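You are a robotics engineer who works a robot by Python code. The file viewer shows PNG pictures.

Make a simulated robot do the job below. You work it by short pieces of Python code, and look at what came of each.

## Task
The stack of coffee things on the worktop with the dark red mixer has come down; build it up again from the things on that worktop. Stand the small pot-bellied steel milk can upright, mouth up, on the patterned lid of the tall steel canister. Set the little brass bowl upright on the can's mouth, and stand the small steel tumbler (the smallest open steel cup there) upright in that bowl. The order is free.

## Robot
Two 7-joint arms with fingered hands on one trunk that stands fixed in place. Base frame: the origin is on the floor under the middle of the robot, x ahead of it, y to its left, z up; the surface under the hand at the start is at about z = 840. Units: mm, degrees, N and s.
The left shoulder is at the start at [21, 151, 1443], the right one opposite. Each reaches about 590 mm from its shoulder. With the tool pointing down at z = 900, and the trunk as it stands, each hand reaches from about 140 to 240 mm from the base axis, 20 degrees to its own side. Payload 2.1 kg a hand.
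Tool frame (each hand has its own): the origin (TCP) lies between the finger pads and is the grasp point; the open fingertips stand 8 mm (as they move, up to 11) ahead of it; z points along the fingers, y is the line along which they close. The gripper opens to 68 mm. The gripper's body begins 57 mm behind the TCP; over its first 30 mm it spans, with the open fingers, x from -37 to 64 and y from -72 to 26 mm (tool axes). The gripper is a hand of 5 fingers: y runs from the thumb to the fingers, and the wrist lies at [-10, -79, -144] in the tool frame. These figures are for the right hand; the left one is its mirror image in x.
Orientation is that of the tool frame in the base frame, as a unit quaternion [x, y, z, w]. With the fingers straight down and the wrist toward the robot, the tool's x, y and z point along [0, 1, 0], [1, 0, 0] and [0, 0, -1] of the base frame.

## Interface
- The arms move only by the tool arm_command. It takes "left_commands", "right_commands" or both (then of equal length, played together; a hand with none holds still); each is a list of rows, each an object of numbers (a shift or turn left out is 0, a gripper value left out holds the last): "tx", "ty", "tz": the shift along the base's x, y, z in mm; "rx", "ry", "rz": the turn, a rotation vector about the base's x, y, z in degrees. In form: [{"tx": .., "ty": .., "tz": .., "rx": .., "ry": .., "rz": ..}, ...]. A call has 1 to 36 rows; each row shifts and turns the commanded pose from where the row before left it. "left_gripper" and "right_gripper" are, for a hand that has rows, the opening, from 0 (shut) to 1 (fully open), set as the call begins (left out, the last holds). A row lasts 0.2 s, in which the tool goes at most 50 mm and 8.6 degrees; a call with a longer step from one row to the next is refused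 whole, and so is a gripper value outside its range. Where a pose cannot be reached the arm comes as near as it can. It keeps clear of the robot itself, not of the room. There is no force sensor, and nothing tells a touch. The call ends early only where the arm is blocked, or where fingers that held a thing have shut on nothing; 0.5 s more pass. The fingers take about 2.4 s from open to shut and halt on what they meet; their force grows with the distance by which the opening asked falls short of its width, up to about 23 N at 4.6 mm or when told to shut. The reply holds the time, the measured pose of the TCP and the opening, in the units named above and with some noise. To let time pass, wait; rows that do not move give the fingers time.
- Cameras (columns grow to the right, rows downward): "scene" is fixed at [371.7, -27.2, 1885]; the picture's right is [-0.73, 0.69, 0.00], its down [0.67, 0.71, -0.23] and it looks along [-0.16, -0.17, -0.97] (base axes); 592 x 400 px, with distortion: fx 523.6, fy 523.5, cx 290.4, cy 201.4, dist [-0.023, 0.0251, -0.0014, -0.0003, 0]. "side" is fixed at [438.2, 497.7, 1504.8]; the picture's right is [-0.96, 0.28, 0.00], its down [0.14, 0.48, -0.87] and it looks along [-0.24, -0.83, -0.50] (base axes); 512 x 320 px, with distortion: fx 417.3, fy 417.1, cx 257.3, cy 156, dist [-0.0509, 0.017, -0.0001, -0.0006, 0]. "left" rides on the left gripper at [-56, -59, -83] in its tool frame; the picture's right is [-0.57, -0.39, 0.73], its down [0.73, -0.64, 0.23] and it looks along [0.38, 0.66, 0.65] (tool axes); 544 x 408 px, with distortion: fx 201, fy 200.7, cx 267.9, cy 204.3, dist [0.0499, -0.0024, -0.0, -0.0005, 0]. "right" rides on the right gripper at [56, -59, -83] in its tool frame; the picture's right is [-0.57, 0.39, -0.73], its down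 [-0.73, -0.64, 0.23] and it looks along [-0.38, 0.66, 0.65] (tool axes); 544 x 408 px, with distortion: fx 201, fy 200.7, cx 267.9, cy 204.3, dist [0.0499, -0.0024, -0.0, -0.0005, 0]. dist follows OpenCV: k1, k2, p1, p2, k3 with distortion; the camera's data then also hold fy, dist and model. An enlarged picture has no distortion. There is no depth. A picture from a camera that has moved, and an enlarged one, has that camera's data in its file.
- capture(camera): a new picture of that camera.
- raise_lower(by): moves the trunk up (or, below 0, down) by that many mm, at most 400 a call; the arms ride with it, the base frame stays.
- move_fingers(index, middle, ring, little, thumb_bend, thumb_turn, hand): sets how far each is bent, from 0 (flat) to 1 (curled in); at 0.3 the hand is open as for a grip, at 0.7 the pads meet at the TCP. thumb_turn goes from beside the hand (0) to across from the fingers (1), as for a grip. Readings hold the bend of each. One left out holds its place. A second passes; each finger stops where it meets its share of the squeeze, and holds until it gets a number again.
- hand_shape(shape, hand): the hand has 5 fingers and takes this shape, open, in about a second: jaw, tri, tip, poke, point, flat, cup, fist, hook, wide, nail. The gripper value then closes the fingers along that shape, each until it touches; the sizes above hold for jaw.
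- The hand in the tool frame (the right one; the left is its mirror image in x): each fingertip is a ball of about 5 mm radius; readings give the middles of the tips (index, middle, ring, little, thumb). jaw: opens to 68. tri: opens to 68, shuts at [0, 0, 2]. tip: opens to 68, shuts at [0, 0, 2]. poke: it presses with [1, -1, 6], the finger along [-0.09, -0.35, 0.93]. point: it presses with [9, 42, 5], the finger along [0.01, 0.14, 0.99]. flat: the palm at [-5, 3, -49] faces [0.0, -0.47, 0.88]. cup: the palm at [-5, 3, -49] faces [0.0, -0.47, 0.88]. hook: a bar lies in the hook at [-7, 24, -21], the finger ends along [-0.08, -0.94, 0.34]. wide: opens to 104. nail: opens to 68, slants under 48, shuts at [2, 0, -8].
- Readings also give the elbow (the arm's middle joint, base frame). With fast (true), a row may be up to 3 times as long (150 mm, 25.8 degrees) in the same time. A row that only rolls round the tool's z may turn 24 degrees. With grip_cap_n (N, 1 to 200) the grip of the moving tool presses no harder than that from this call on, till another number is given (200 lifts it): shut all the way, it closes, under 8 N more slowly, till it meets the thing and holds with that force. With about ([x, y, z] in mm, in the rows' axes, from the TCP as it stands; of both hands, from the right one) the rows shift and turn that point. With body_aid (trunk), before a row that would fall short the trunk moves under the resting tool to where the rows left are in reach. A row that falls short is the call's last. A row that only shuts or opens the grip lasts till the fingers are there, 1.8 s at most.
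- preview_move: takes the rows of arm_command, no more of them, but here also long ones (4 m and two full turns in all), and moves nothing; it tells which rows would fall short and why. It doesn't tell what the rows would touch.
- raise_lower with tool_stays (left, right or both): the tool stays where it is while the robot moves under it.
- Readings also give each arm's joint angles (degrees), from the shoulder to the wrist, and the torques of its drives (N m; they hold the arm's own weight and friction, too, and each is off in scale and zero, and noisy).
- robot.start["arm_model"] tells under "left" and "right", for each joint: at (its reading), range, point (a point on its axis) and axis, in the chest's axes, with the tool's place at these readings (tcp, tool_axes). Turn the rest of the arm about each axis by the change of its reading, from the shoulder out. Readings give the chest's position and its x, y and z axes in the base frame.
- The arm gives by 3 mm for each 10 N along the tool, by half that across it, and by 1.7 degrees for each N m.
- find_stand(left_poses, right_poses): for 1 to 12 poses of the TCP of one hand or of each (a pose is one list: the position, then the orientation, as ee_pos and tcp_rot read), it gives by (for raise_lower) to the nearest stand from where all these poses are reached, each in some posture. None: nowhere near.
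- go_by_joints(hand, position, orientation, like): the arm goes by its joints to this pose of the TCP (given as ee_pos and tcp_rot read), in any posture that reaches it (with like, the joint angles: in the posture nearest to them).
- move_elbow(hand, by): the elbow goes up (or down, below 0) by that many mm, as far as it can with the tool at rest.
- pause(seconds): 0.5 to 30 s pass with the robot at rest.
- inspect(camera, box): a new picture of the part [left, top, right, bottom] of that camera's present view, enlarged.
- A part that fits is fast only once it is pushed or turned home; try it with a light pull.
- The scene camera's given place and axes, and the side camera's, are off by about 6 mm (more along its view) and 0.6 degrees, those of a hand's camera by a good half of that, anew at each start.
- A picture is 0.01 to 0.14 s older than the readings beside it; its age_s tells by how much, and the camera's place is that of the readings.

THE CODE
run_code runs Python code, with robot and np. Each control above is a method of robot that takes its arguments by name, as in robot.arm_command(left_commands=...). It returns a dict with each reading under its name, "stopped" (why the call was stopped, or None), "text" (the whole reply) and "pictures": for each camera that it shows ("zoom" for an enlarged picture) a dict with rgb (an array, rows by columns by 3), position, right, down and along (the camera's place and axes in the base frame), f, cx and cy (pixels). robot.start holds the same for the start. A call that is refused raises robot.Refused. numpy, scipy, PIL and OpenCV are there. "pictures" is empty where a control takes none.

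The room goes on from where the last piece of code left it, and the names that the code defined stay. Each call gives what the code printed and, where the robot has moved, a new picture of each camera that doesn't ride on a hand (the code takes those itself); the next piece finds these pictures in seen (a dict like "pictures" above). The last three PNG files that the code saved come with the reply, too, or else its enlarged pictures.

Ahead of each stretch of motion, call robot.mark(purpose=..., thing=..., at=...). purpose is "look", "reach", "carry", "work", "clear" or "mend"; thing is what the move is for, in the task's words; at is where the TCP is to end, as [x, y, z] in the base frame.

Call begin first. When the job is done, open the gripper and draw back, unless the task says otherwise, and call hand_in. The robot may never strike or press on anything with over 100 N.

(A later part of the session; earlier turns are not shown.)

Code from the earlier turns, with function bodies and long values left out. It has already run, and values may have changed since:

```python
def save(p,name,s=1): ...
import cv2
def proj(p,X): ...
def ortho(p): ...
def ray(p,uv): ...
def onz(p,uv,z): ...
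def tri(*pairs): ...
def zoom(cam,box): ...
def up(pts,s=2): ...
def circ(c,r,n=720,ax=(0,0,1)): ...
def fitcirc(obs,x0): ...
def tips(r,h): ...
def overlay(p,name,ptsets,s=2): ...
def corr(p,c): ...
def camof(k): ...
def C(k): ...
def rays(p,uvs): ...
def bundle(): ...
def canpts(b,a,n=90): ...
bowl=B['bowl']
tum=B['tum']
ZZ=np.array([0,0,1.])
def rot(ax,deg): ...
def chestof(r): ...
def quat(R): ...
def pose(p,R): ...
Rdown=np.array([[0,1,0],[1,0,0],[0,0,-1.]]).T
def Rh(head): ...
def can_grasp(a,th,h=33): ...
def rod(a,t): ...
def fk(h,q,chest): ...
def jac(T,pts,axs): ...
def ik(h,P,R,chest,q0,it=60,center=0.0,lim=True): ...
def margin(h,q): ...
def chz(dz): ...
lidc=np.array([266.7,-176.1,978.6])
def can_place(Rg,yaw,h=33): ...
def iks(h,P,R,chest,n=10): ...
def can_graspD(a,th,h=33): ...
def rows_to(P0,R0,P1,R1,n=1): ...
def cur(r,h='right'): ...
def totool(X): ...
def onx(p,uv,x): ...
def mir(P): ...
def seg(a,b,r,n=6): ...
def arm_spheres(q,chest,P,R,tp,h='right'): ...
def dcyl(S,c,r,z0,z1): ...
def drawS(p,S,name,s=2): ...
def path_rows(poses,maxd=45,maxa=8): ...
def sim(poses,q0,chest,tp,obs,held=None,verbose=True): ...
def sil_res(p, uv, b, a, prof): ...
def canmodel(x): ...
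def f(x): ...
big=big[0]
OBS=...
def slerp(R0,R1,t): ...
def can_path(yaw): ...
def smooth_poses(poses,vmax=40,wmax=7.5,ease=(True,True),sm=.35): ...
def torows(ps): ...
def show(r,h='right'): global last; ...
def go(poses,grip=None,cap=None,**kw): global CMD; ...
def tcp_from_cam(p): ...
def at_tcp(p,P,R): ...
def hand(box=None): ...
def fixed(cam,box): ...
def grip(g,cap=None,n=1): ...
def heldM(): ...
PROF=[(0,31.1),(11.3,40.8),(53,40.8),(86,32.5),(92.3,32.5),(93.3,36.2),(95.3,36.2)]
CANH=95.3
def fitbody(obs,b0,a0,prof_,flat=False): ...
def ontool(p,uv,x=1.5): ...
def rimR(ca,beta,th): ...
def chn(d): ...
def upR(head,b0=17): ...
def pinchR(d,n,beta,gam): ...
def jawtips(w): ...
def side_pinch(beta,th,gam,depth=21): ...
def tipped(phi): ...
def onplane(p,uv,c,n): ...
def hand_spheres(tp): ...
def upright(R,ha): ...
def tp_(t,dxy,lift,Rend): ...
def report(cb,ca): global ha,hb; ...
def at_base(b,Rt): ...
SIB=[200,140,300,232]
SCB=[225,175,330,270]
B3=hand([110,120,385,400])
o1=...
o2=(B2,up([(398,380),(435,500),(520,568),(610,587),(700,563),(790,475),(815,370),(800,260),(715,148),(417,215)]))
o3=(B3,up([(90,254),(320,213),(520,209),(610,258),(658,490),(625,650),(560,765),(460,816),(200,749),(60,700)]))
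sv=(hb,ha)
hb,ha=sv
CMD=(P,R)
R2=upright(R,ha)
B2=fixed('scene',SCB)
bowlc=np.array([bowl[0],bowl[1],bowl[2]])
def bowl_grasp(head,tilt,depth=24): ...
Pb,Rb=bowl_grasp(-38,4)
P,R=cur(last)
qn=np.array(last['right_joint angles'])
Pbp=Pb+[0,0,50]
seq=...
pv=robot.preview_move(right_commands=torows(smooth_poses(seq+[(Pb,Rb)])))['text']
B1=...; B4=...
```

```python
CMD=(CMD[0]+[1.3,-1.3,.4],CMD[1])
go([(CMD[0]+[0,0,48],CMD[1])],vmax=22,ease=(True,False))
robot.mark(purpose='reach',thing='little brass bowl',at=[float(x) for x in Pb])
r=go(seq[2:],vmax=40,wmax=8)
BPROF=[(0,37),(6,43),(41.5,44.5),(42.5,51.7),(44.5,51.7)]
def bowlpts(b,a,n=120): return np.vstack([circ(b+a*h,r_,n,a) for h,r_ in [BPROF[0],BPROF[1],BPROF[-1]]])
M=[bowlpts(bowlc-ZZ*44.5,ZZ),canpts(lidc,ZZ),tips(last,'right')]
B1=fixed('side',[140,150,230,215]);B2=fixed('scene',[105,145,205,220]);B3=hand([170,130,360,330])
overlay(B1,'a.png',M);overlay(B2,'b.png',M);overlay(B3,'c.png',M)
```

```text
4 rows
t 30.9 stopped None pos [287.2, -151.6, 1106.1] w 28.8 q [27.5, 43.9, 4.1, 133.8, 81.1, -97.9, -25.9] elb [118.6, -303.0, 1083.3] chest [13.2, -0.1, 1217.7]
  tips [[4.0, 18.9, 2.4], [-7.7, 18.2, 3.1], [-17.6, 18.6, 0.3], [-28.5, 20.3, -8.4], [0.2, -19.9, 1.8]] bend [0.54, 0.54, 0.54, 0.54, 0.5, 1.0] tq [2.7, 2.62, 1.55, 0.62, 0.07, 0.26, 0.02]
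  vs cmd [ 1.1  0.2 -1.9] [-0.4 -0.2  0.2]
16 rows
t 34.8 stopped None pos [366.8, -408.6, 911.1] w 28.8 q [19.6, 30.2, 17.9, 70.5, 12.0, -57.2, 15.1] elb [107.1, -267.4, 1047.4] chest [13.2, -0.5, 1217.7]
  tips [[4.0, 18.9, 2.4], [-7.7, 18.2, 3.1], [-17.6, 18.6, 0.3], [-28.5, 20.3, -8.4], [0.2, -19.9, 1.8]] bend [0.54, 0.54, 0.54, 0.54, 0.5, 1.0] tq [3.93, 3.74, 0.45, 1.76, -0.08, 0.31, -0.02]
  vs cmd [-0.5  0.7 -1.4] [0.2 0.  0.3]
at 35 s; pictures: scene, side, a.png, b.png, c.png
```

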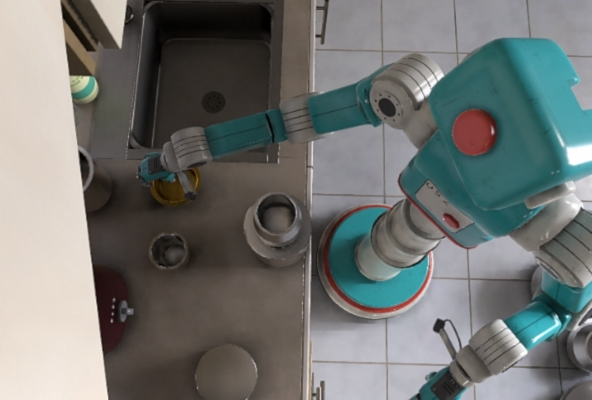

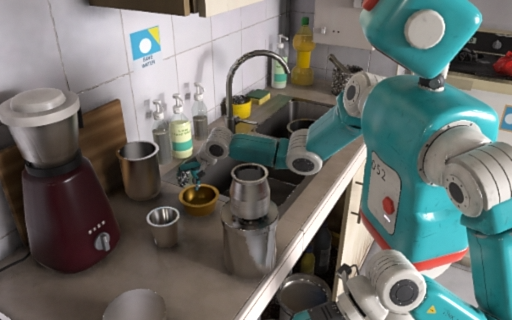

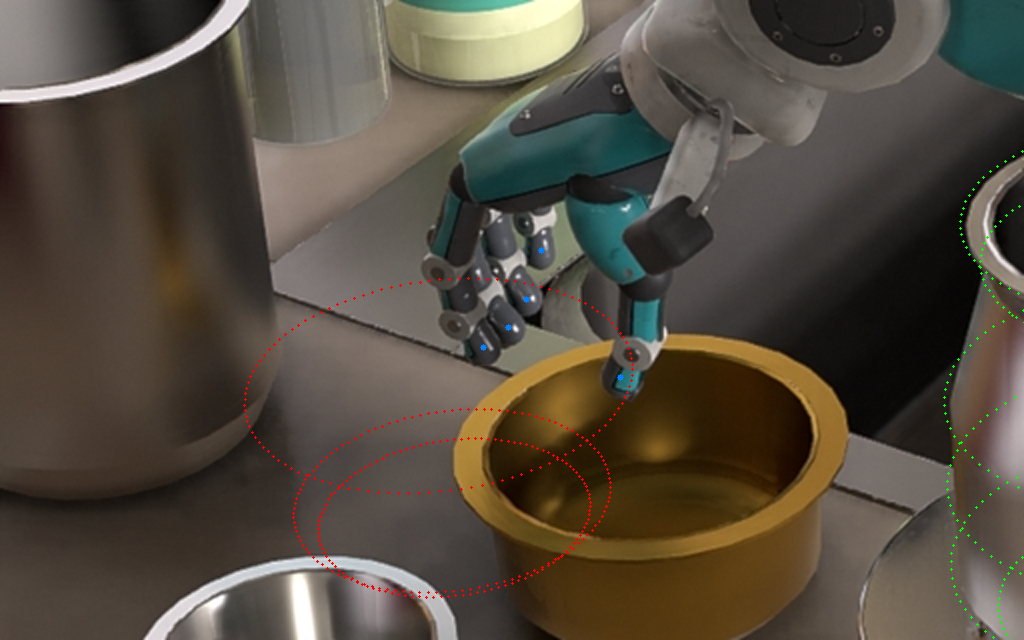

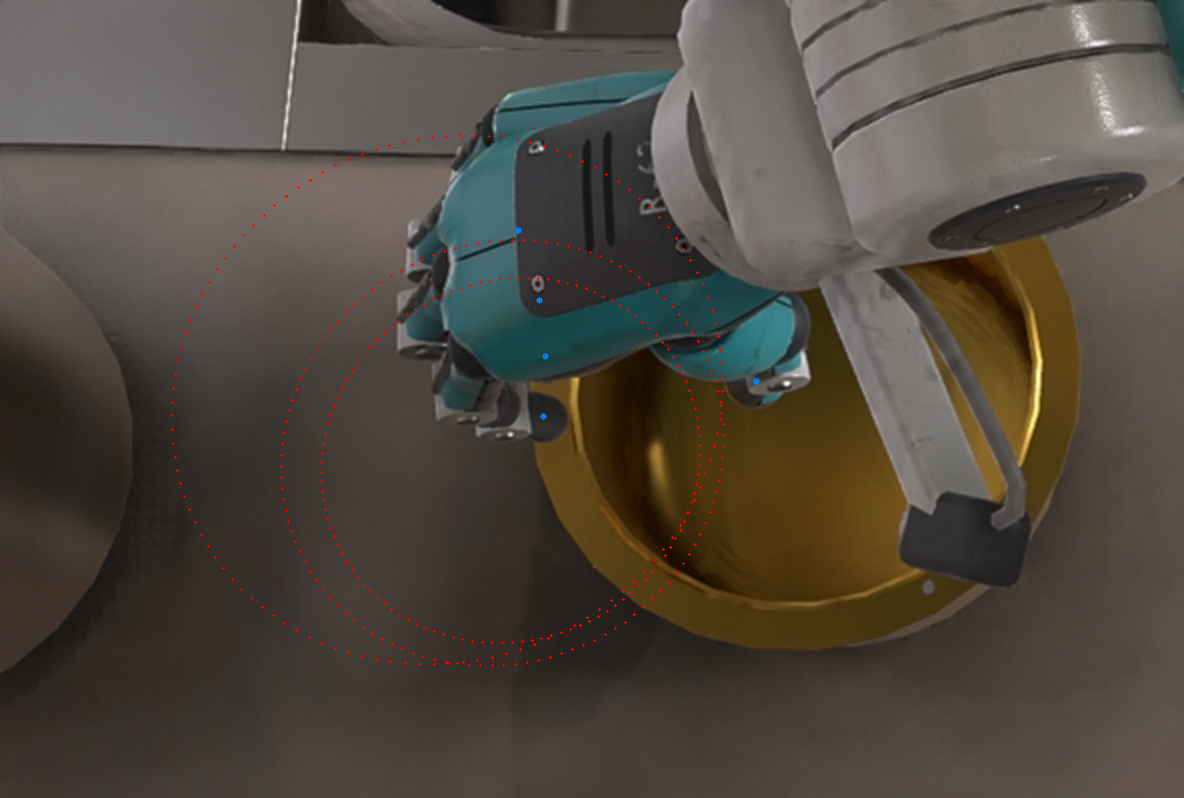

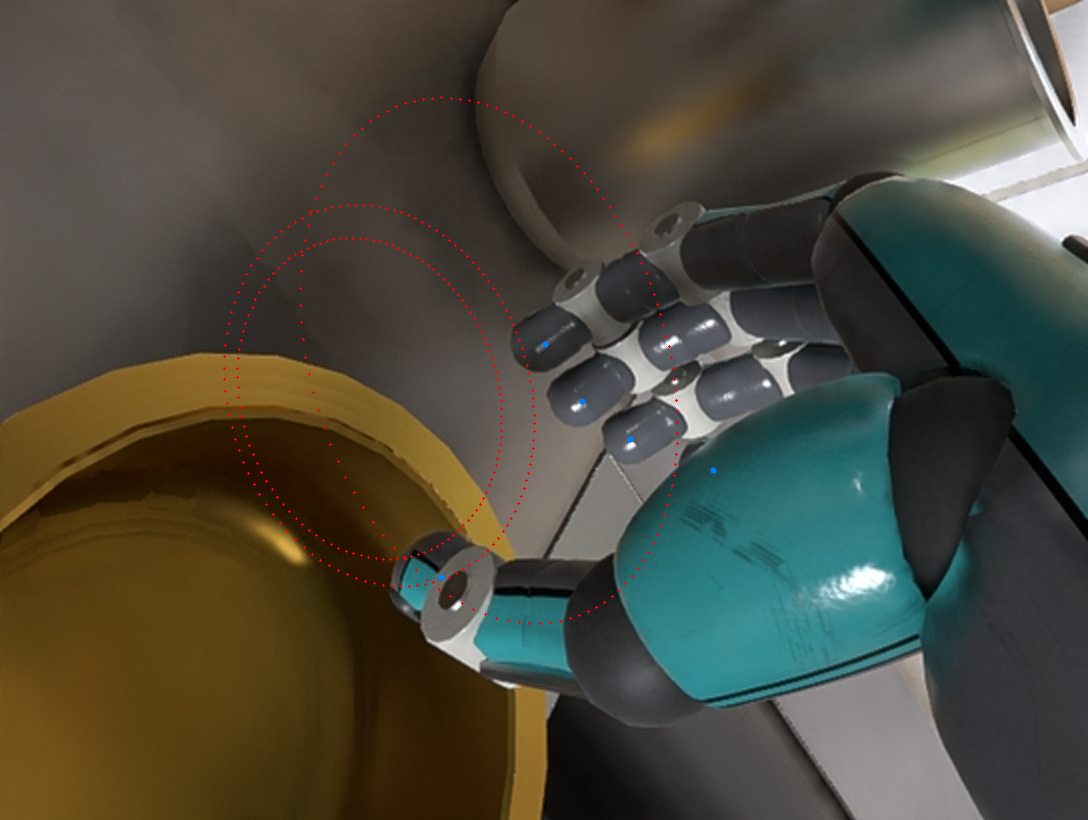

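```python
C1=fixed('side',[140,150,290,255]);C2=fixed('scene',[130,150,320,280]);C3=hand([60,170,330,408])
D2=fixed('scene',[105,145,205,220]);print('diff',np.abs(D2['rgb'].astype(float)-B2['rgb']).mean())
M=[circ(lidc+ZZ*CANH,36.2,90),circ(lidc,60.4,120),circ(tum[:3],tum[3],90),circ(big[:3],big[3],90)]
overlay(C1,'a.png',M);overlay(C2,'b.png',M);save(C3,'c.png',2)
```

```text
diff 0.7983895549685024
at 35 s; pictures: a.png, b.png, c.png
```

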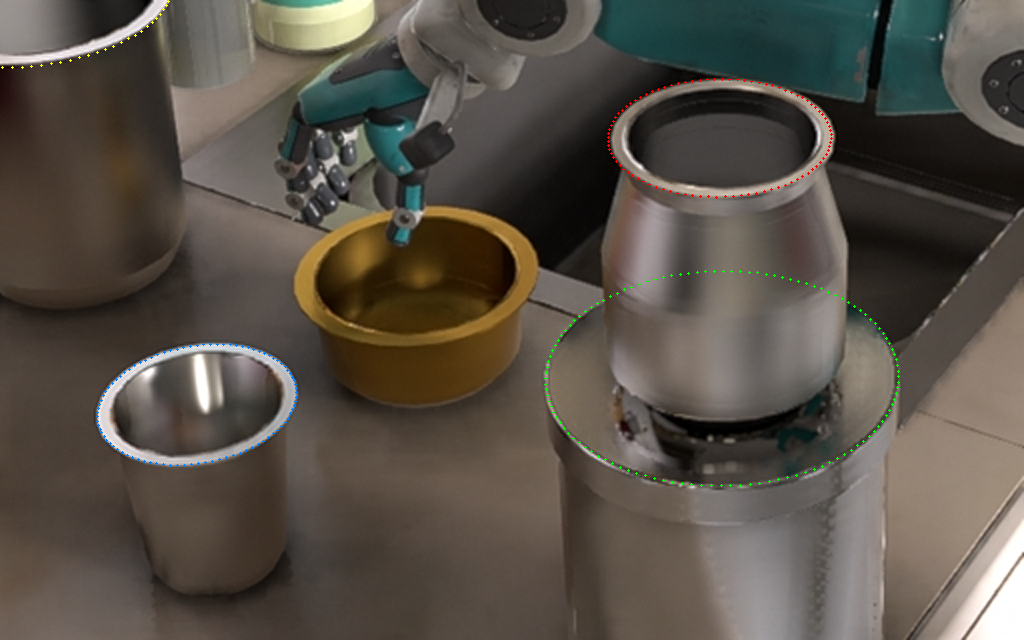

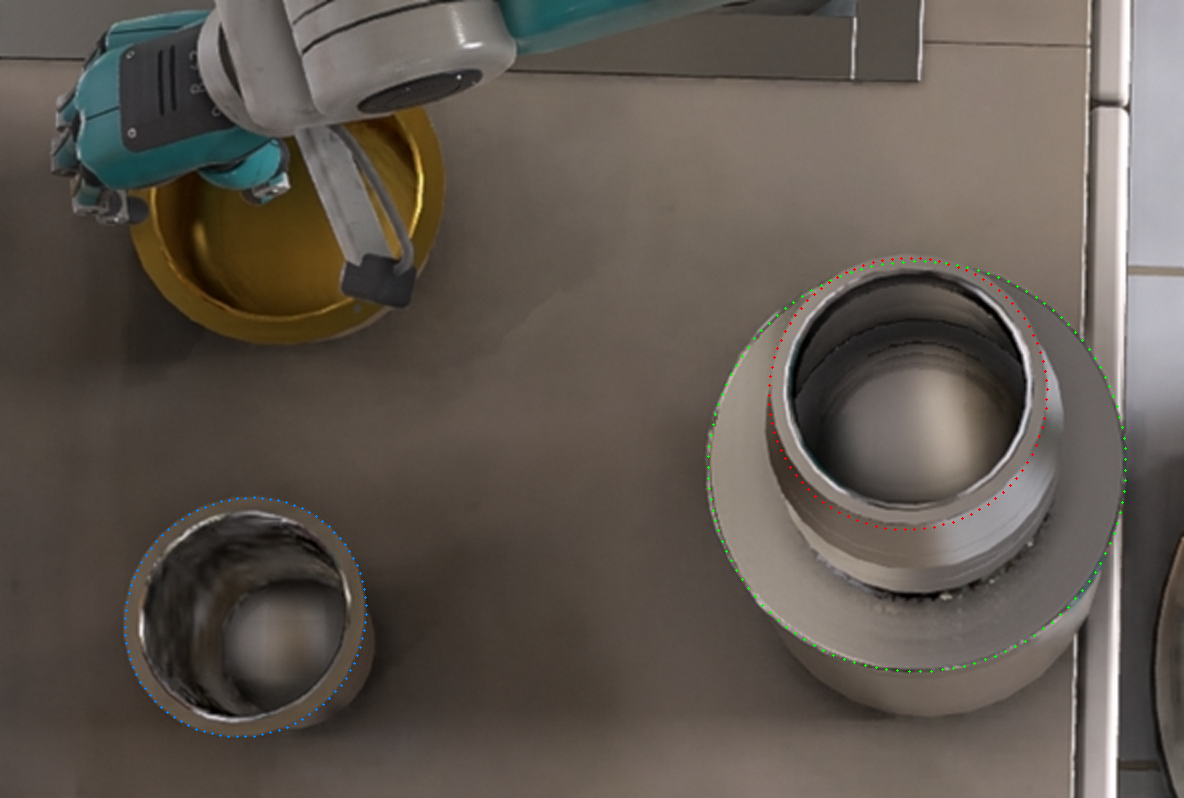

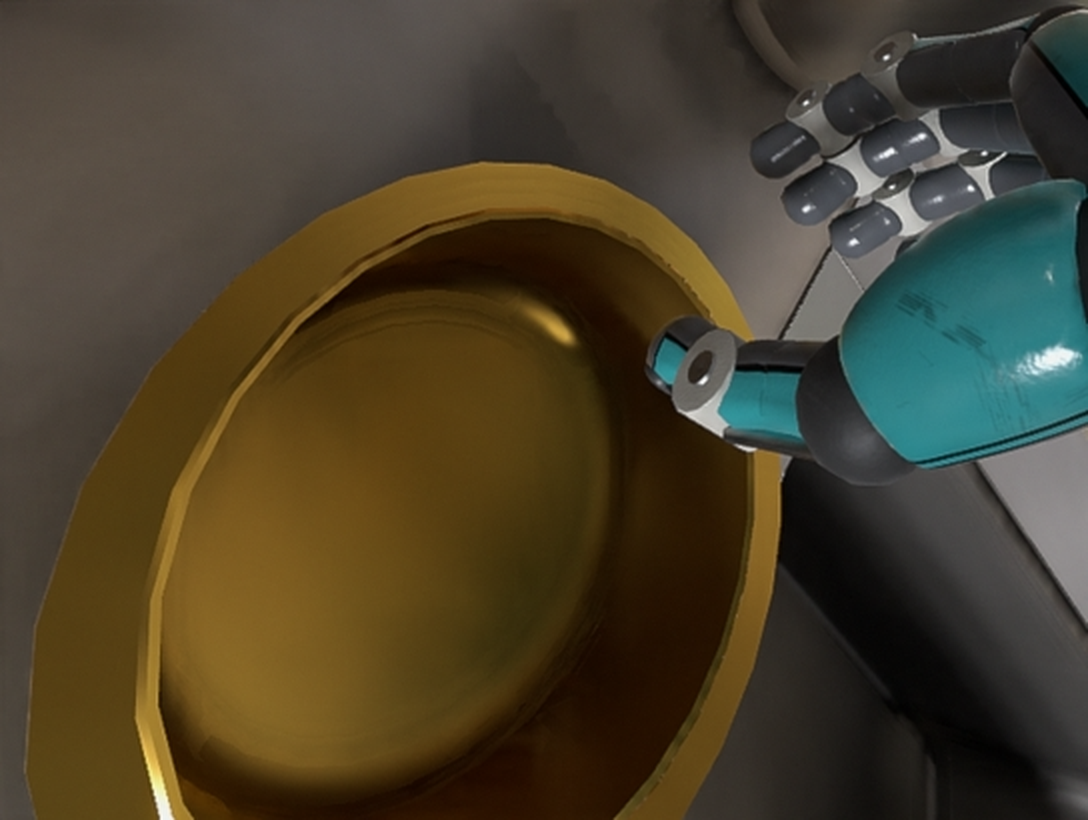

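```python
ob=[(B1,up([(453,460),(848,430),(640,558),(690,334),(510,378),(800,372),(510,531),(780,522)])),(B2,up([(534,450),(592,568),(795,650),(690,629),(1080,380),(1060,275)]))]
oh=[(C3,up([(25,770),(78,495),(230,286),(480,162),(655,207),(781,520),(740,700)]))]
print(fitcirc(ob,[347,-394,884,51]));print(fitcirc(ob+oh,[347,-394,884,51]))
bowl=fitcirc(ob,[347,-394,884,51])[0];bowlc=bowl[:3].copy();OBS['bowl']=(bowl,52,840,885)
E1=fixed('side',[215,152,285,202]);E2=fixed('scene',[238,182,318,245])
save(E1,'a.png',2);save(E2,'b.png',2)
Pb,Rb=bowl_grasp(-25,4);print(Pb)
P,R=cur(last);qn=np.array(last['right_joint angles'])
seq=[(P,R),(Pb+[0,0,44],Rb),(Pb,Rb)]
sim(seq,qn,chn(0),jawtips(28),OBS)
print(robot.preview_move(right_commands=torows(smooth_poses(seq)))['text'])
```

```text
(array([ 344.58, -398.27,  884.76,   51.41]), array([ 0.1,  0.7, -0.2,  0.6,  0.1, -2. , -1. ,  0.4,  0.3,  0.6,  0. , -0.4,  0.4,  0.4]))
(array([ 342.75, -391.02,  888.82,   50.17]), array([  3.7,  -1.1,  -0. ,   2. ,   3.6,  -2.6,   1.2,  -1.1,   6. ,   3.9,  -1.6,   0.3,  -3.8,  -2. ,   7.7,   4. ,  -1. ,  -8.1, -11.8,  -2.4,   3.2]))
[ 309.92 -372.17  862.83]
0 [ -2.  30.  24.  93.  25. -59.   7.] err 0.0 elb [  37. -266. 1032.] {'canister': (40.3, 1.0, array([ 59., -65., -89.])), 'bowl': (12.4, 0.8, array([ -0., -19.,   3.]))}
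1 [ -1.  27.  21.  82.  24. -48.   4.] err 0.0 elb [  43. -257. 1026.] {'canister': (38.9, 1.0, array([ 59., -65., -89.])), 'bowl': (-27.7, 1.0, array([-18.,  19.,   2.])), 'top': (13.5, 1.0, array([ -0., -19.,   3.]))}
every row is in reach
right fingertips at the last pose, as now bent (base frame): [[329.0, -377.0, 862.0], [324.0, -387.0, 861.0], [320.0, -397.0, 864.0], [316.0, -407.0, 872.0], [292.0, -365.0, 859.0]]
at 35 s; pictures: scene, side, a.png, b.png
```

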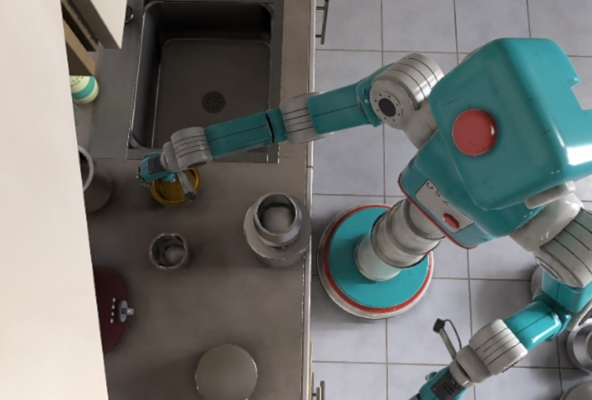

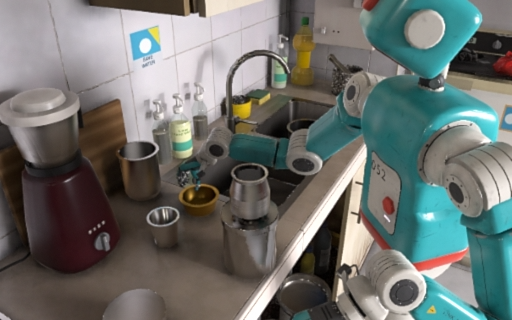

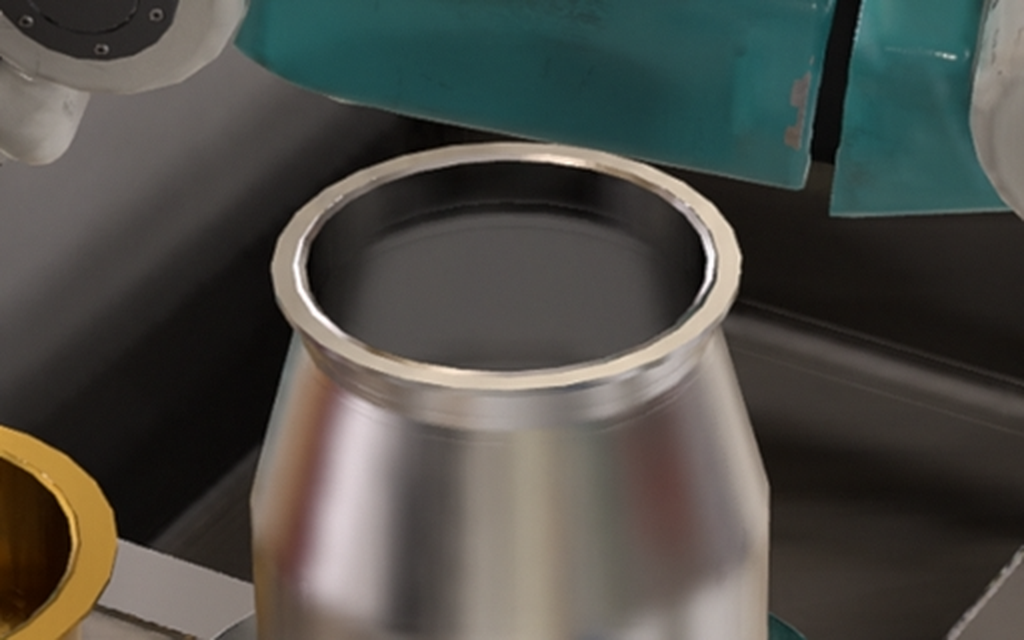

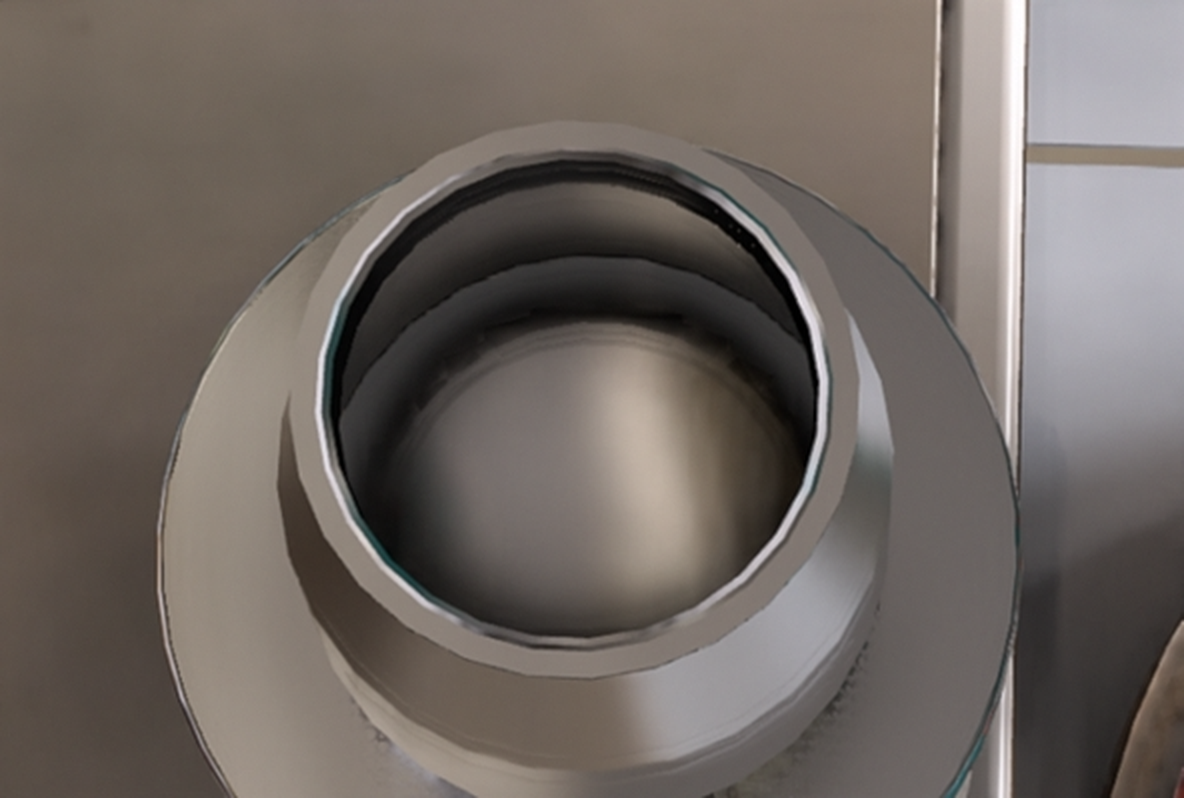

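```python
mouth=fitcirc([(E1,up([(271,268),(742,262),(510,142),(500,391),(340,180),(680,181),(345,358),(670,355)])),(E2,up([(289,405),(859,385),(570,121),(580,678),(370,202),(775,200),(375,600),(778,595)]))],[267,-176,1074,36]);print(mouth);mouth=mouth[0]
print(fitcirc(oh,[347,-394,884,51]))
X=np.array([onz(C3,u,884.6) for u in oh[0][1]]);print(np.linalg.norm(X[:,:2]-bowlc[:2],axis=1))
overlay(C3,'a.png',[bowlpts(bowlc-ZZ*44.5,ZZ),tips(last,'right')])
F=hand();overlay(F,'b.png',[bowlpts(bowlc-ZZ*44.5,ZZ),tips(last,'right'),circ(tum[:3],tum[3],90)])
```

```text
(array([ 265.39, -176.92, 1072.8 ,   36.19]), array([-0.1,  0.3,  0.1,  0.1, -0.1,  0.3, -0.1,  0.2, -0. , -0.3, -0.3, -0. ,  0.2, -0.3,  0. ,  0. ]))
(array([ 348.12, -324.29,  989.19,    0.  ]), array([ 0.,  0., -0.,  0.,  0.,  0., -0.]))
[65.18 60.95 54.67 44.11 36.44 46.81 55.01]
at 35 s; pictures: a.png, b.png
```

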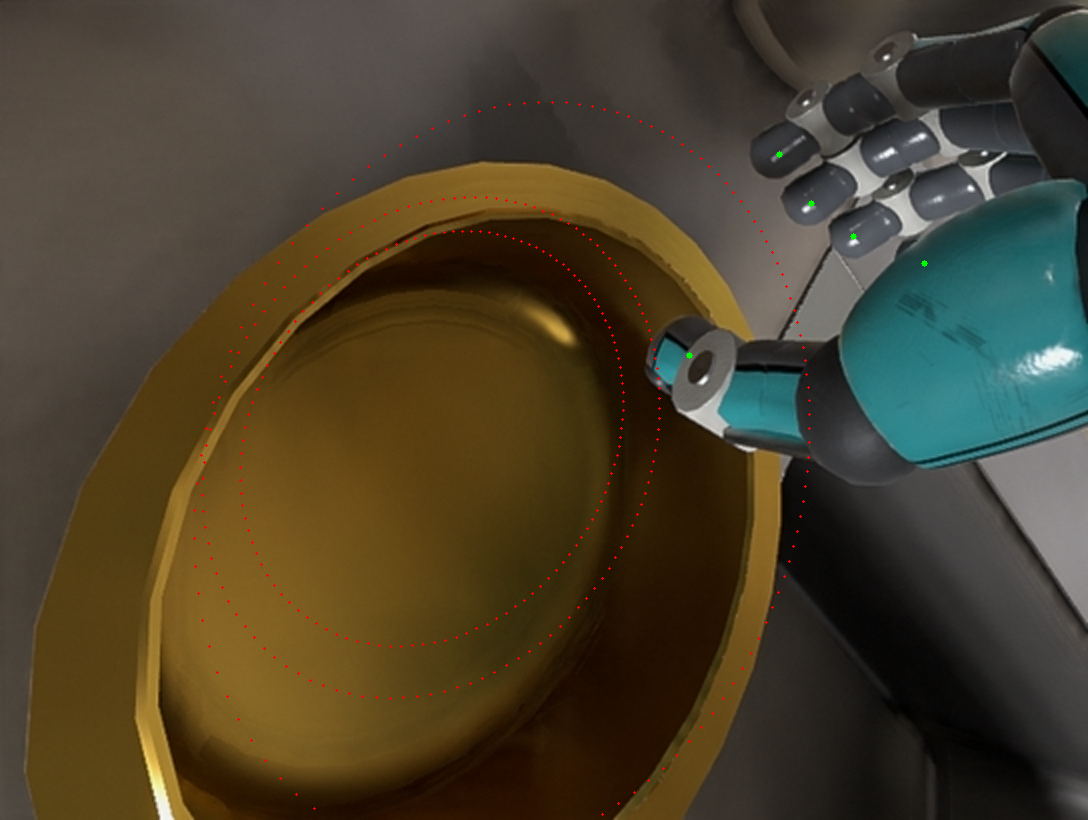

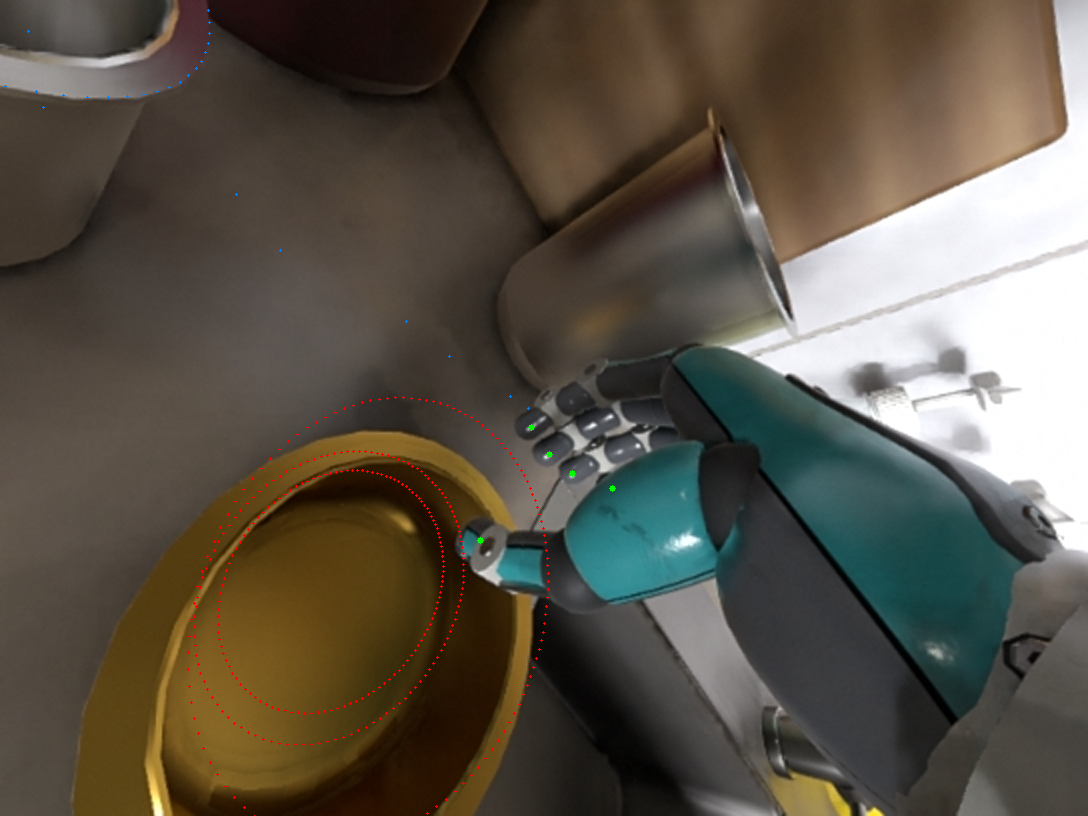

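```python
print(B1['age_s'],B2['age_s'],C3['age_s'])
r=robot.pause(seconds=1.0);show(r)
M=[bowlpts(bowlc-ZZ*44.5,ZZ),tips(last,'right')]
B1=fixed('side',[160,165,240,225]);B2=fixed('scene',[135,150,235,220]);B3=hand()
overlay(B1,'a.png',M);overlay(B2,'b.png',M);overlay(B3,'c.png',M)
```

```text
0.058 0.085 0.022
t 35.8 stopped None pos [366.9, -408.6, 911.2] w 28.8 q [19.6, 30.2, 17.9, 70.5, 12.0, -57.2, 15.1] elb [107.1, -267.4, 1047.4] chest [13.3, -0.5, 1217.7]
  tips [[4.0, 18.9, 2.4], [-7.7, 18.2, 3.1], [-17.6, 18.6, 0.3], [-28.5, 20.3, -8.4], [0.2, -19.9, 1.8]] bend [0.54, 0.54, 0.54, 0.54, 0.5, 1.0] tq [3.49, 3.52, 0.76, 1.84, -0.03, 0.21, 0.02]
  vs cmd [-0.4  0.7 -1.3] [ 0.1 -0.   0.4]
at 36 s; pictures: scene, side, a.png, b.png, c.png
```

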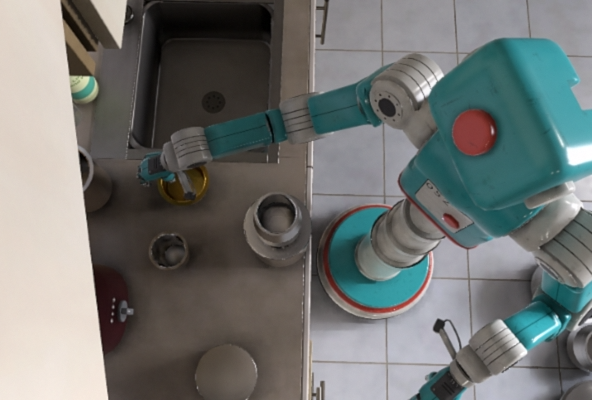

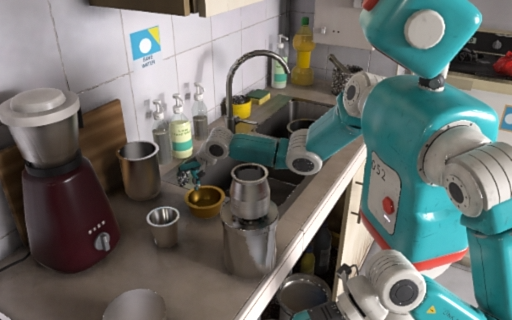

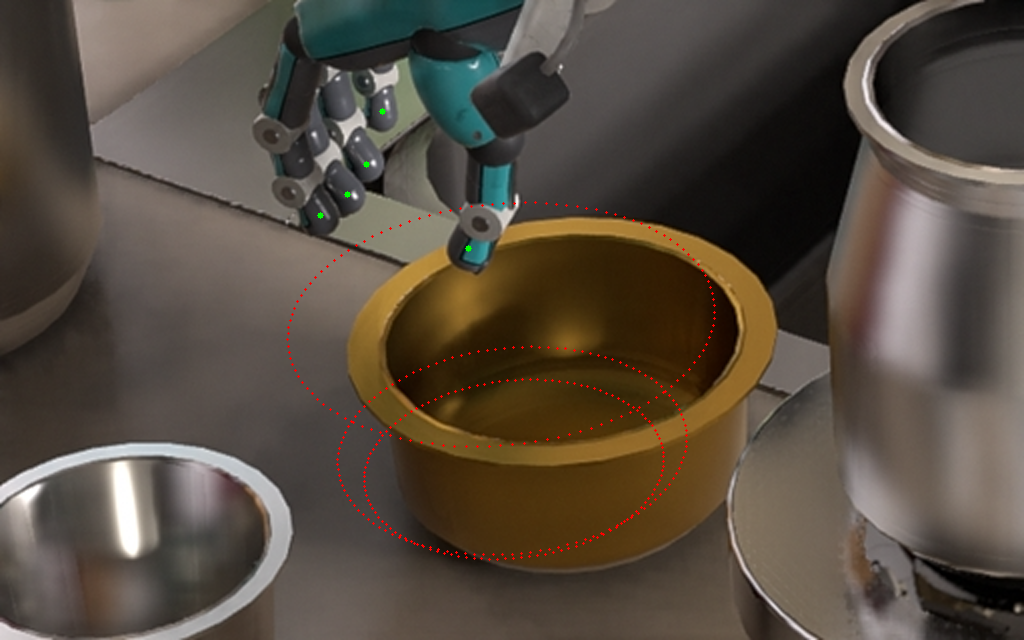

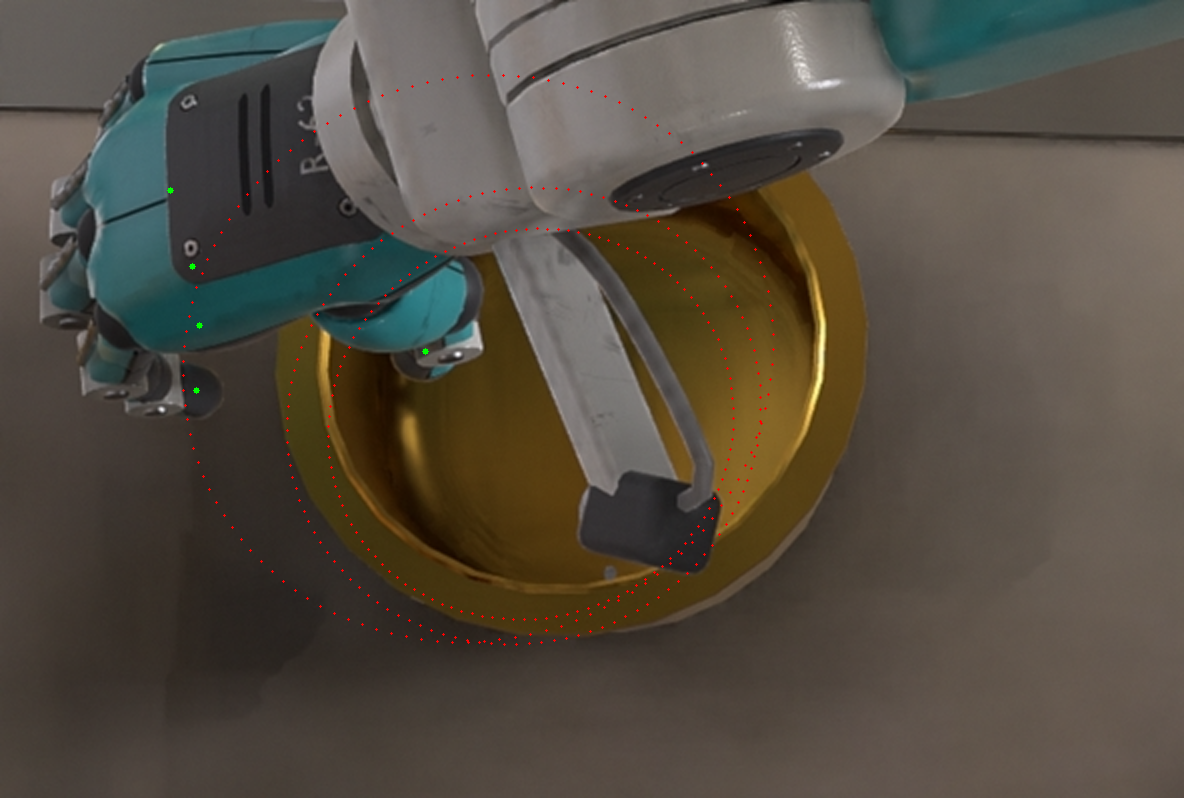

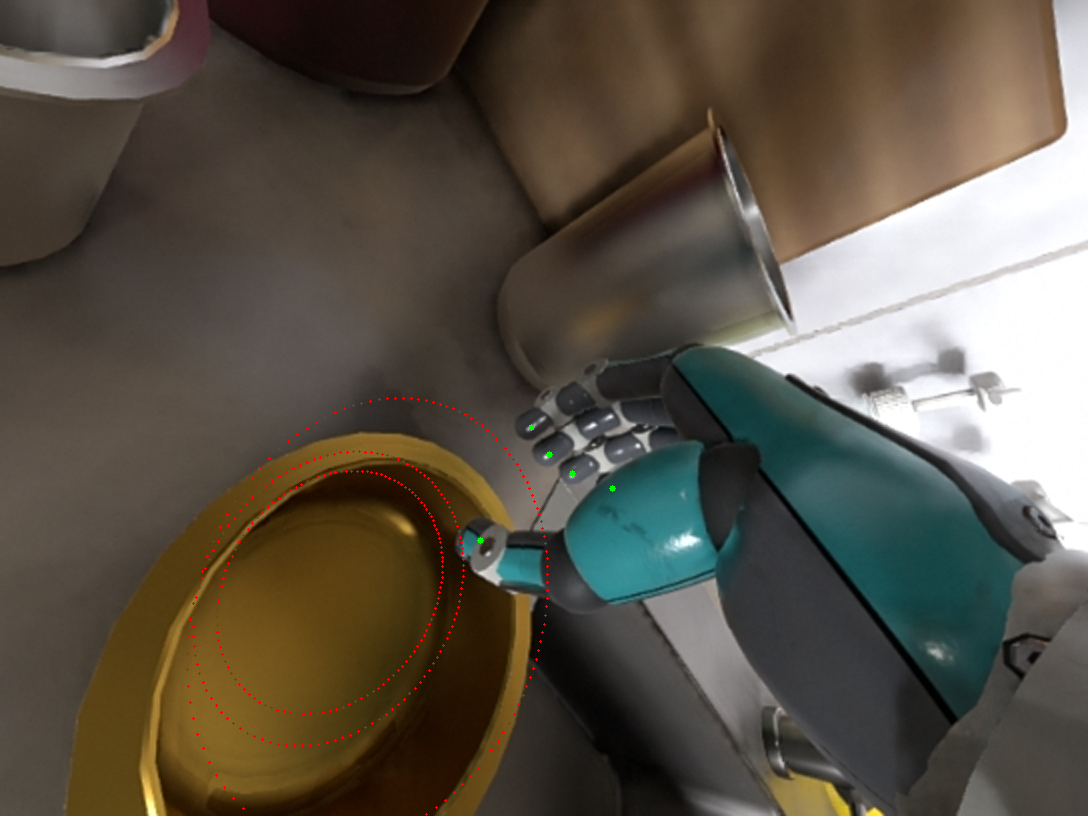

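```python
ob=[(B1,up([(347,362),(776,322),(550,465),(590,217),(410,262),(720,250),(410,440),(710,420)])),(B2,up([(276,370),(325,520),(570,636),(440,608),(868,330),(840,225)]))]
oh=[(B3,up([(70,780),(110,630),(220,492),(370,433),(470,470),(530,640),(490,745)]))]
print(fitcirc(ob,[335,-388,884,51]));print(fitcirc(ob+oh,[335,-388,884,51]))
bowl=fitcirc(ob+oh,[335,-388,884,51])[0];bowlc=np.r_[bowl[:2],884.4];OBS['bowl']=(bowl,52,840,885)
Pb,Rb=bowl_grasp(-20,4);print(Pb)
P,R=cur(last);qn=np.array(last['right_joint angles'])
seq=[(P,R),(Pb+[0,0,44],Rb),(Pb,Rb)]
sim(seq,qn,chn(0),jawtips(28),OBS)
pv=robot.preview_move(right_commands=torows(smooth_poses(seq)))['text'];print(pv)
if pv.startswith('every'):
    robot.mark(purpose='reach',thing='little brass bowl',at=[float(x) for x in Pb])
    r=go(seq[1:2],vmax=30)
    M=[bowlpts(bowlc-ZZ*44.5,ZZ),tips(last,'right')]
    B1=fixed('side',[160,165,240,225]);B3=hand([170,130,360,330])
    overlay(B1,'a.png',M);overlay(B3,'c.png',M)
```

```text
(array([ 331.67, -388.35,  884.03,   51.91]), array([-0.4,  0.2,  0.1,  0.3,  0.2, -0.3,  0.4, -0.1, -0.1,  0.1,  0.2, -0.5,  0.2, -0.5]))
(array([ 332.13, -387.38,  884.27,   51.39]), array([-0.2,  1.1, -0.1,  1.5,  0.9,  0.9,  0.2,  0.2,  0.6,  0.2, -0.2, -0.8,  0.4,  0.2, -0.3,  0.1,  0.3, -0.2, -1. ,  1.1, -5. ]))
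[ 295.32 -364.41  862.46]
0 [ -8.  31.  25.  98.  31. -58.   3.] err 0.0 elb [  19. -269. 1034.] {'canister': (37.7, 1.0, array([ 59., -65., -89.])), 'bowl': (11.9, 0.83, array([ -0., -19.,   3.]))}
1 [ -6.  28.  22.  86.  30. -48.  -1.] err 0.0 elb [  25. -260. 1027.] {'canister': (36.2, 0.33, array([ 59., -65., -89.])), 'bowl': (-27.3, 1.0, array([-18.,  19.,   2.])), 'top': (13.1, 1.0, array([ -0., -19.,   3.]))}
every row is in reach
right fingertips at the last pose, as now bent (base frame): [[315.0, -368.0, 861.0], [310.0, -378.0, 860.0], [307.0, -389.0, 864.0], [304.0, -398.0, 872.0], [277.0, -358.0, 859.0]]
5 rows
t 37.3 stopped None pos [294.3, -365.0, 905.8] w 28.8 q [-9.0, 30.3, 25.5, 98.7, 30.4, -58.1, 3.0] elb [16.0, -270.2, 1032.3] chest [12.5, -0.4, 1217.7]
  tips [[4.0, 18.9, 2.4], [-7.7, 18.2, 3.1], [-17.6, 18.6, 0.3], [-28.5, 20.3, -8.4], [0.2, -19.9, 1.8]] bend [0.54, 0.54, 0.54, 0.54, 0.5, 1.0] tq [1.27, 3.67, 1.55, 1.81, 0.07, 0.34, -0.01]
  vs cmd [-1.  -0.6 -0.7] [-0.1  0.1  0.1]
at 37 s; pictures: scene, side, a.png, c.png
```

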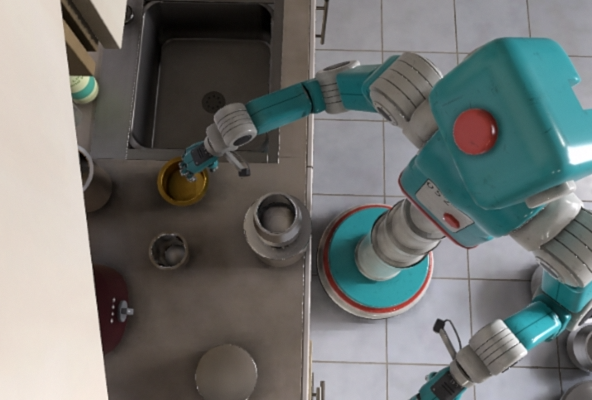

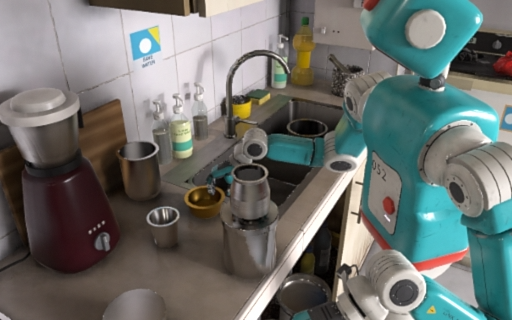

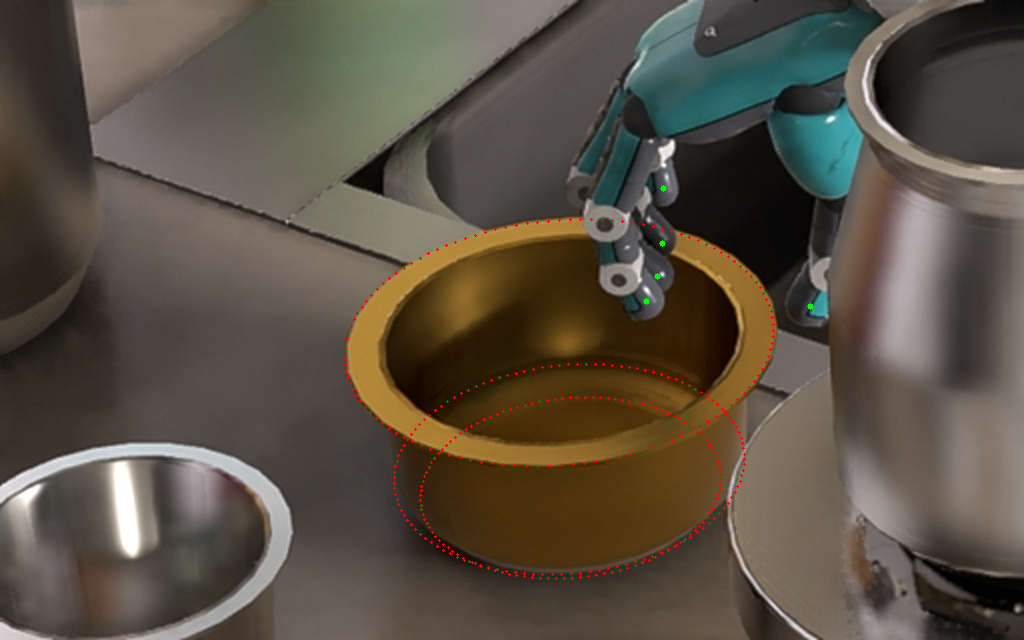

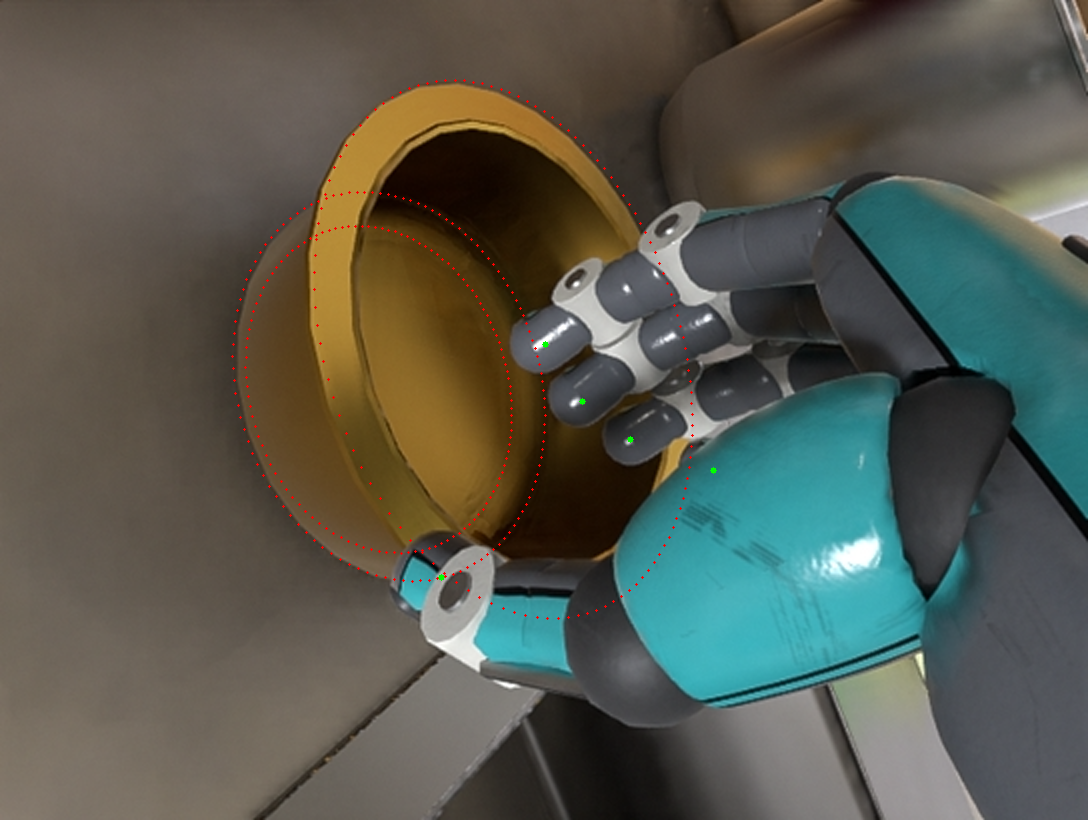

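```python
r=go([(Pb,Rb)],vmax=16)
def gold(p):
    hsv=cv2.cvtColor(np.asarray(p['rgb']).astype('uint8'),cv2.COLOR_RGB2HSV)
    return (hsv[...,0]>10)&(hsv[...,0]<32)&(hsv[...,1]>125)
G0=gold(B1);G1=gold(fixed('side',[160,165,240,225]))
l0,l1=np.where(G0.sum(0)>5)[0].min(),np.where(G1.sum(0)>5)[0].min();print(l0,l1)
if r['stopped'] is None and abs(l0-l1)<4:
    r=grip(0.0)
M=[bowlpts(bowlc-ZZ*44.5,ZZ),tips(last,'right')]
B1=fixed('side',[160,165,240,225]);B2=fixed('scene',[135,150,235,220]);B3=hand([160,110,380,330])
overlay(B1,'a.png',M);overlay(B2,'b.png',M);overlay(B3,'c.png',M)
```

```text
5 rows
t 38.8 stopped None pos [296.4, -365.7, 860.9] w 28.8 q [-6.5, 27.8, 21.6, 86.7, 29.7, -47.4, -1.0] elb [21.8, -261.4, 1027.9] chest [12.5, -0.4, 1217.7]
  tips [[4.0, 18.9, 2.4], [-7.7, 18.2, 3.1], [-17.6, 18.6, 0.3], [-28.5, 20.3, -8.4], [0.2, -19.9, 1.8]] bend [0.54, 0.54, 0.54, 0.54, 0.5, 1.0] tq [1.97, 3.0, 0.92, 1.53, -0.02, 0.29, 0.01]
  vs cmd [ 1.1 -1.3 -1.6] [-0.  -0.   0.1]
0 173
at 39 s; pictures: scene, side, a.png, b.png, c.png
```

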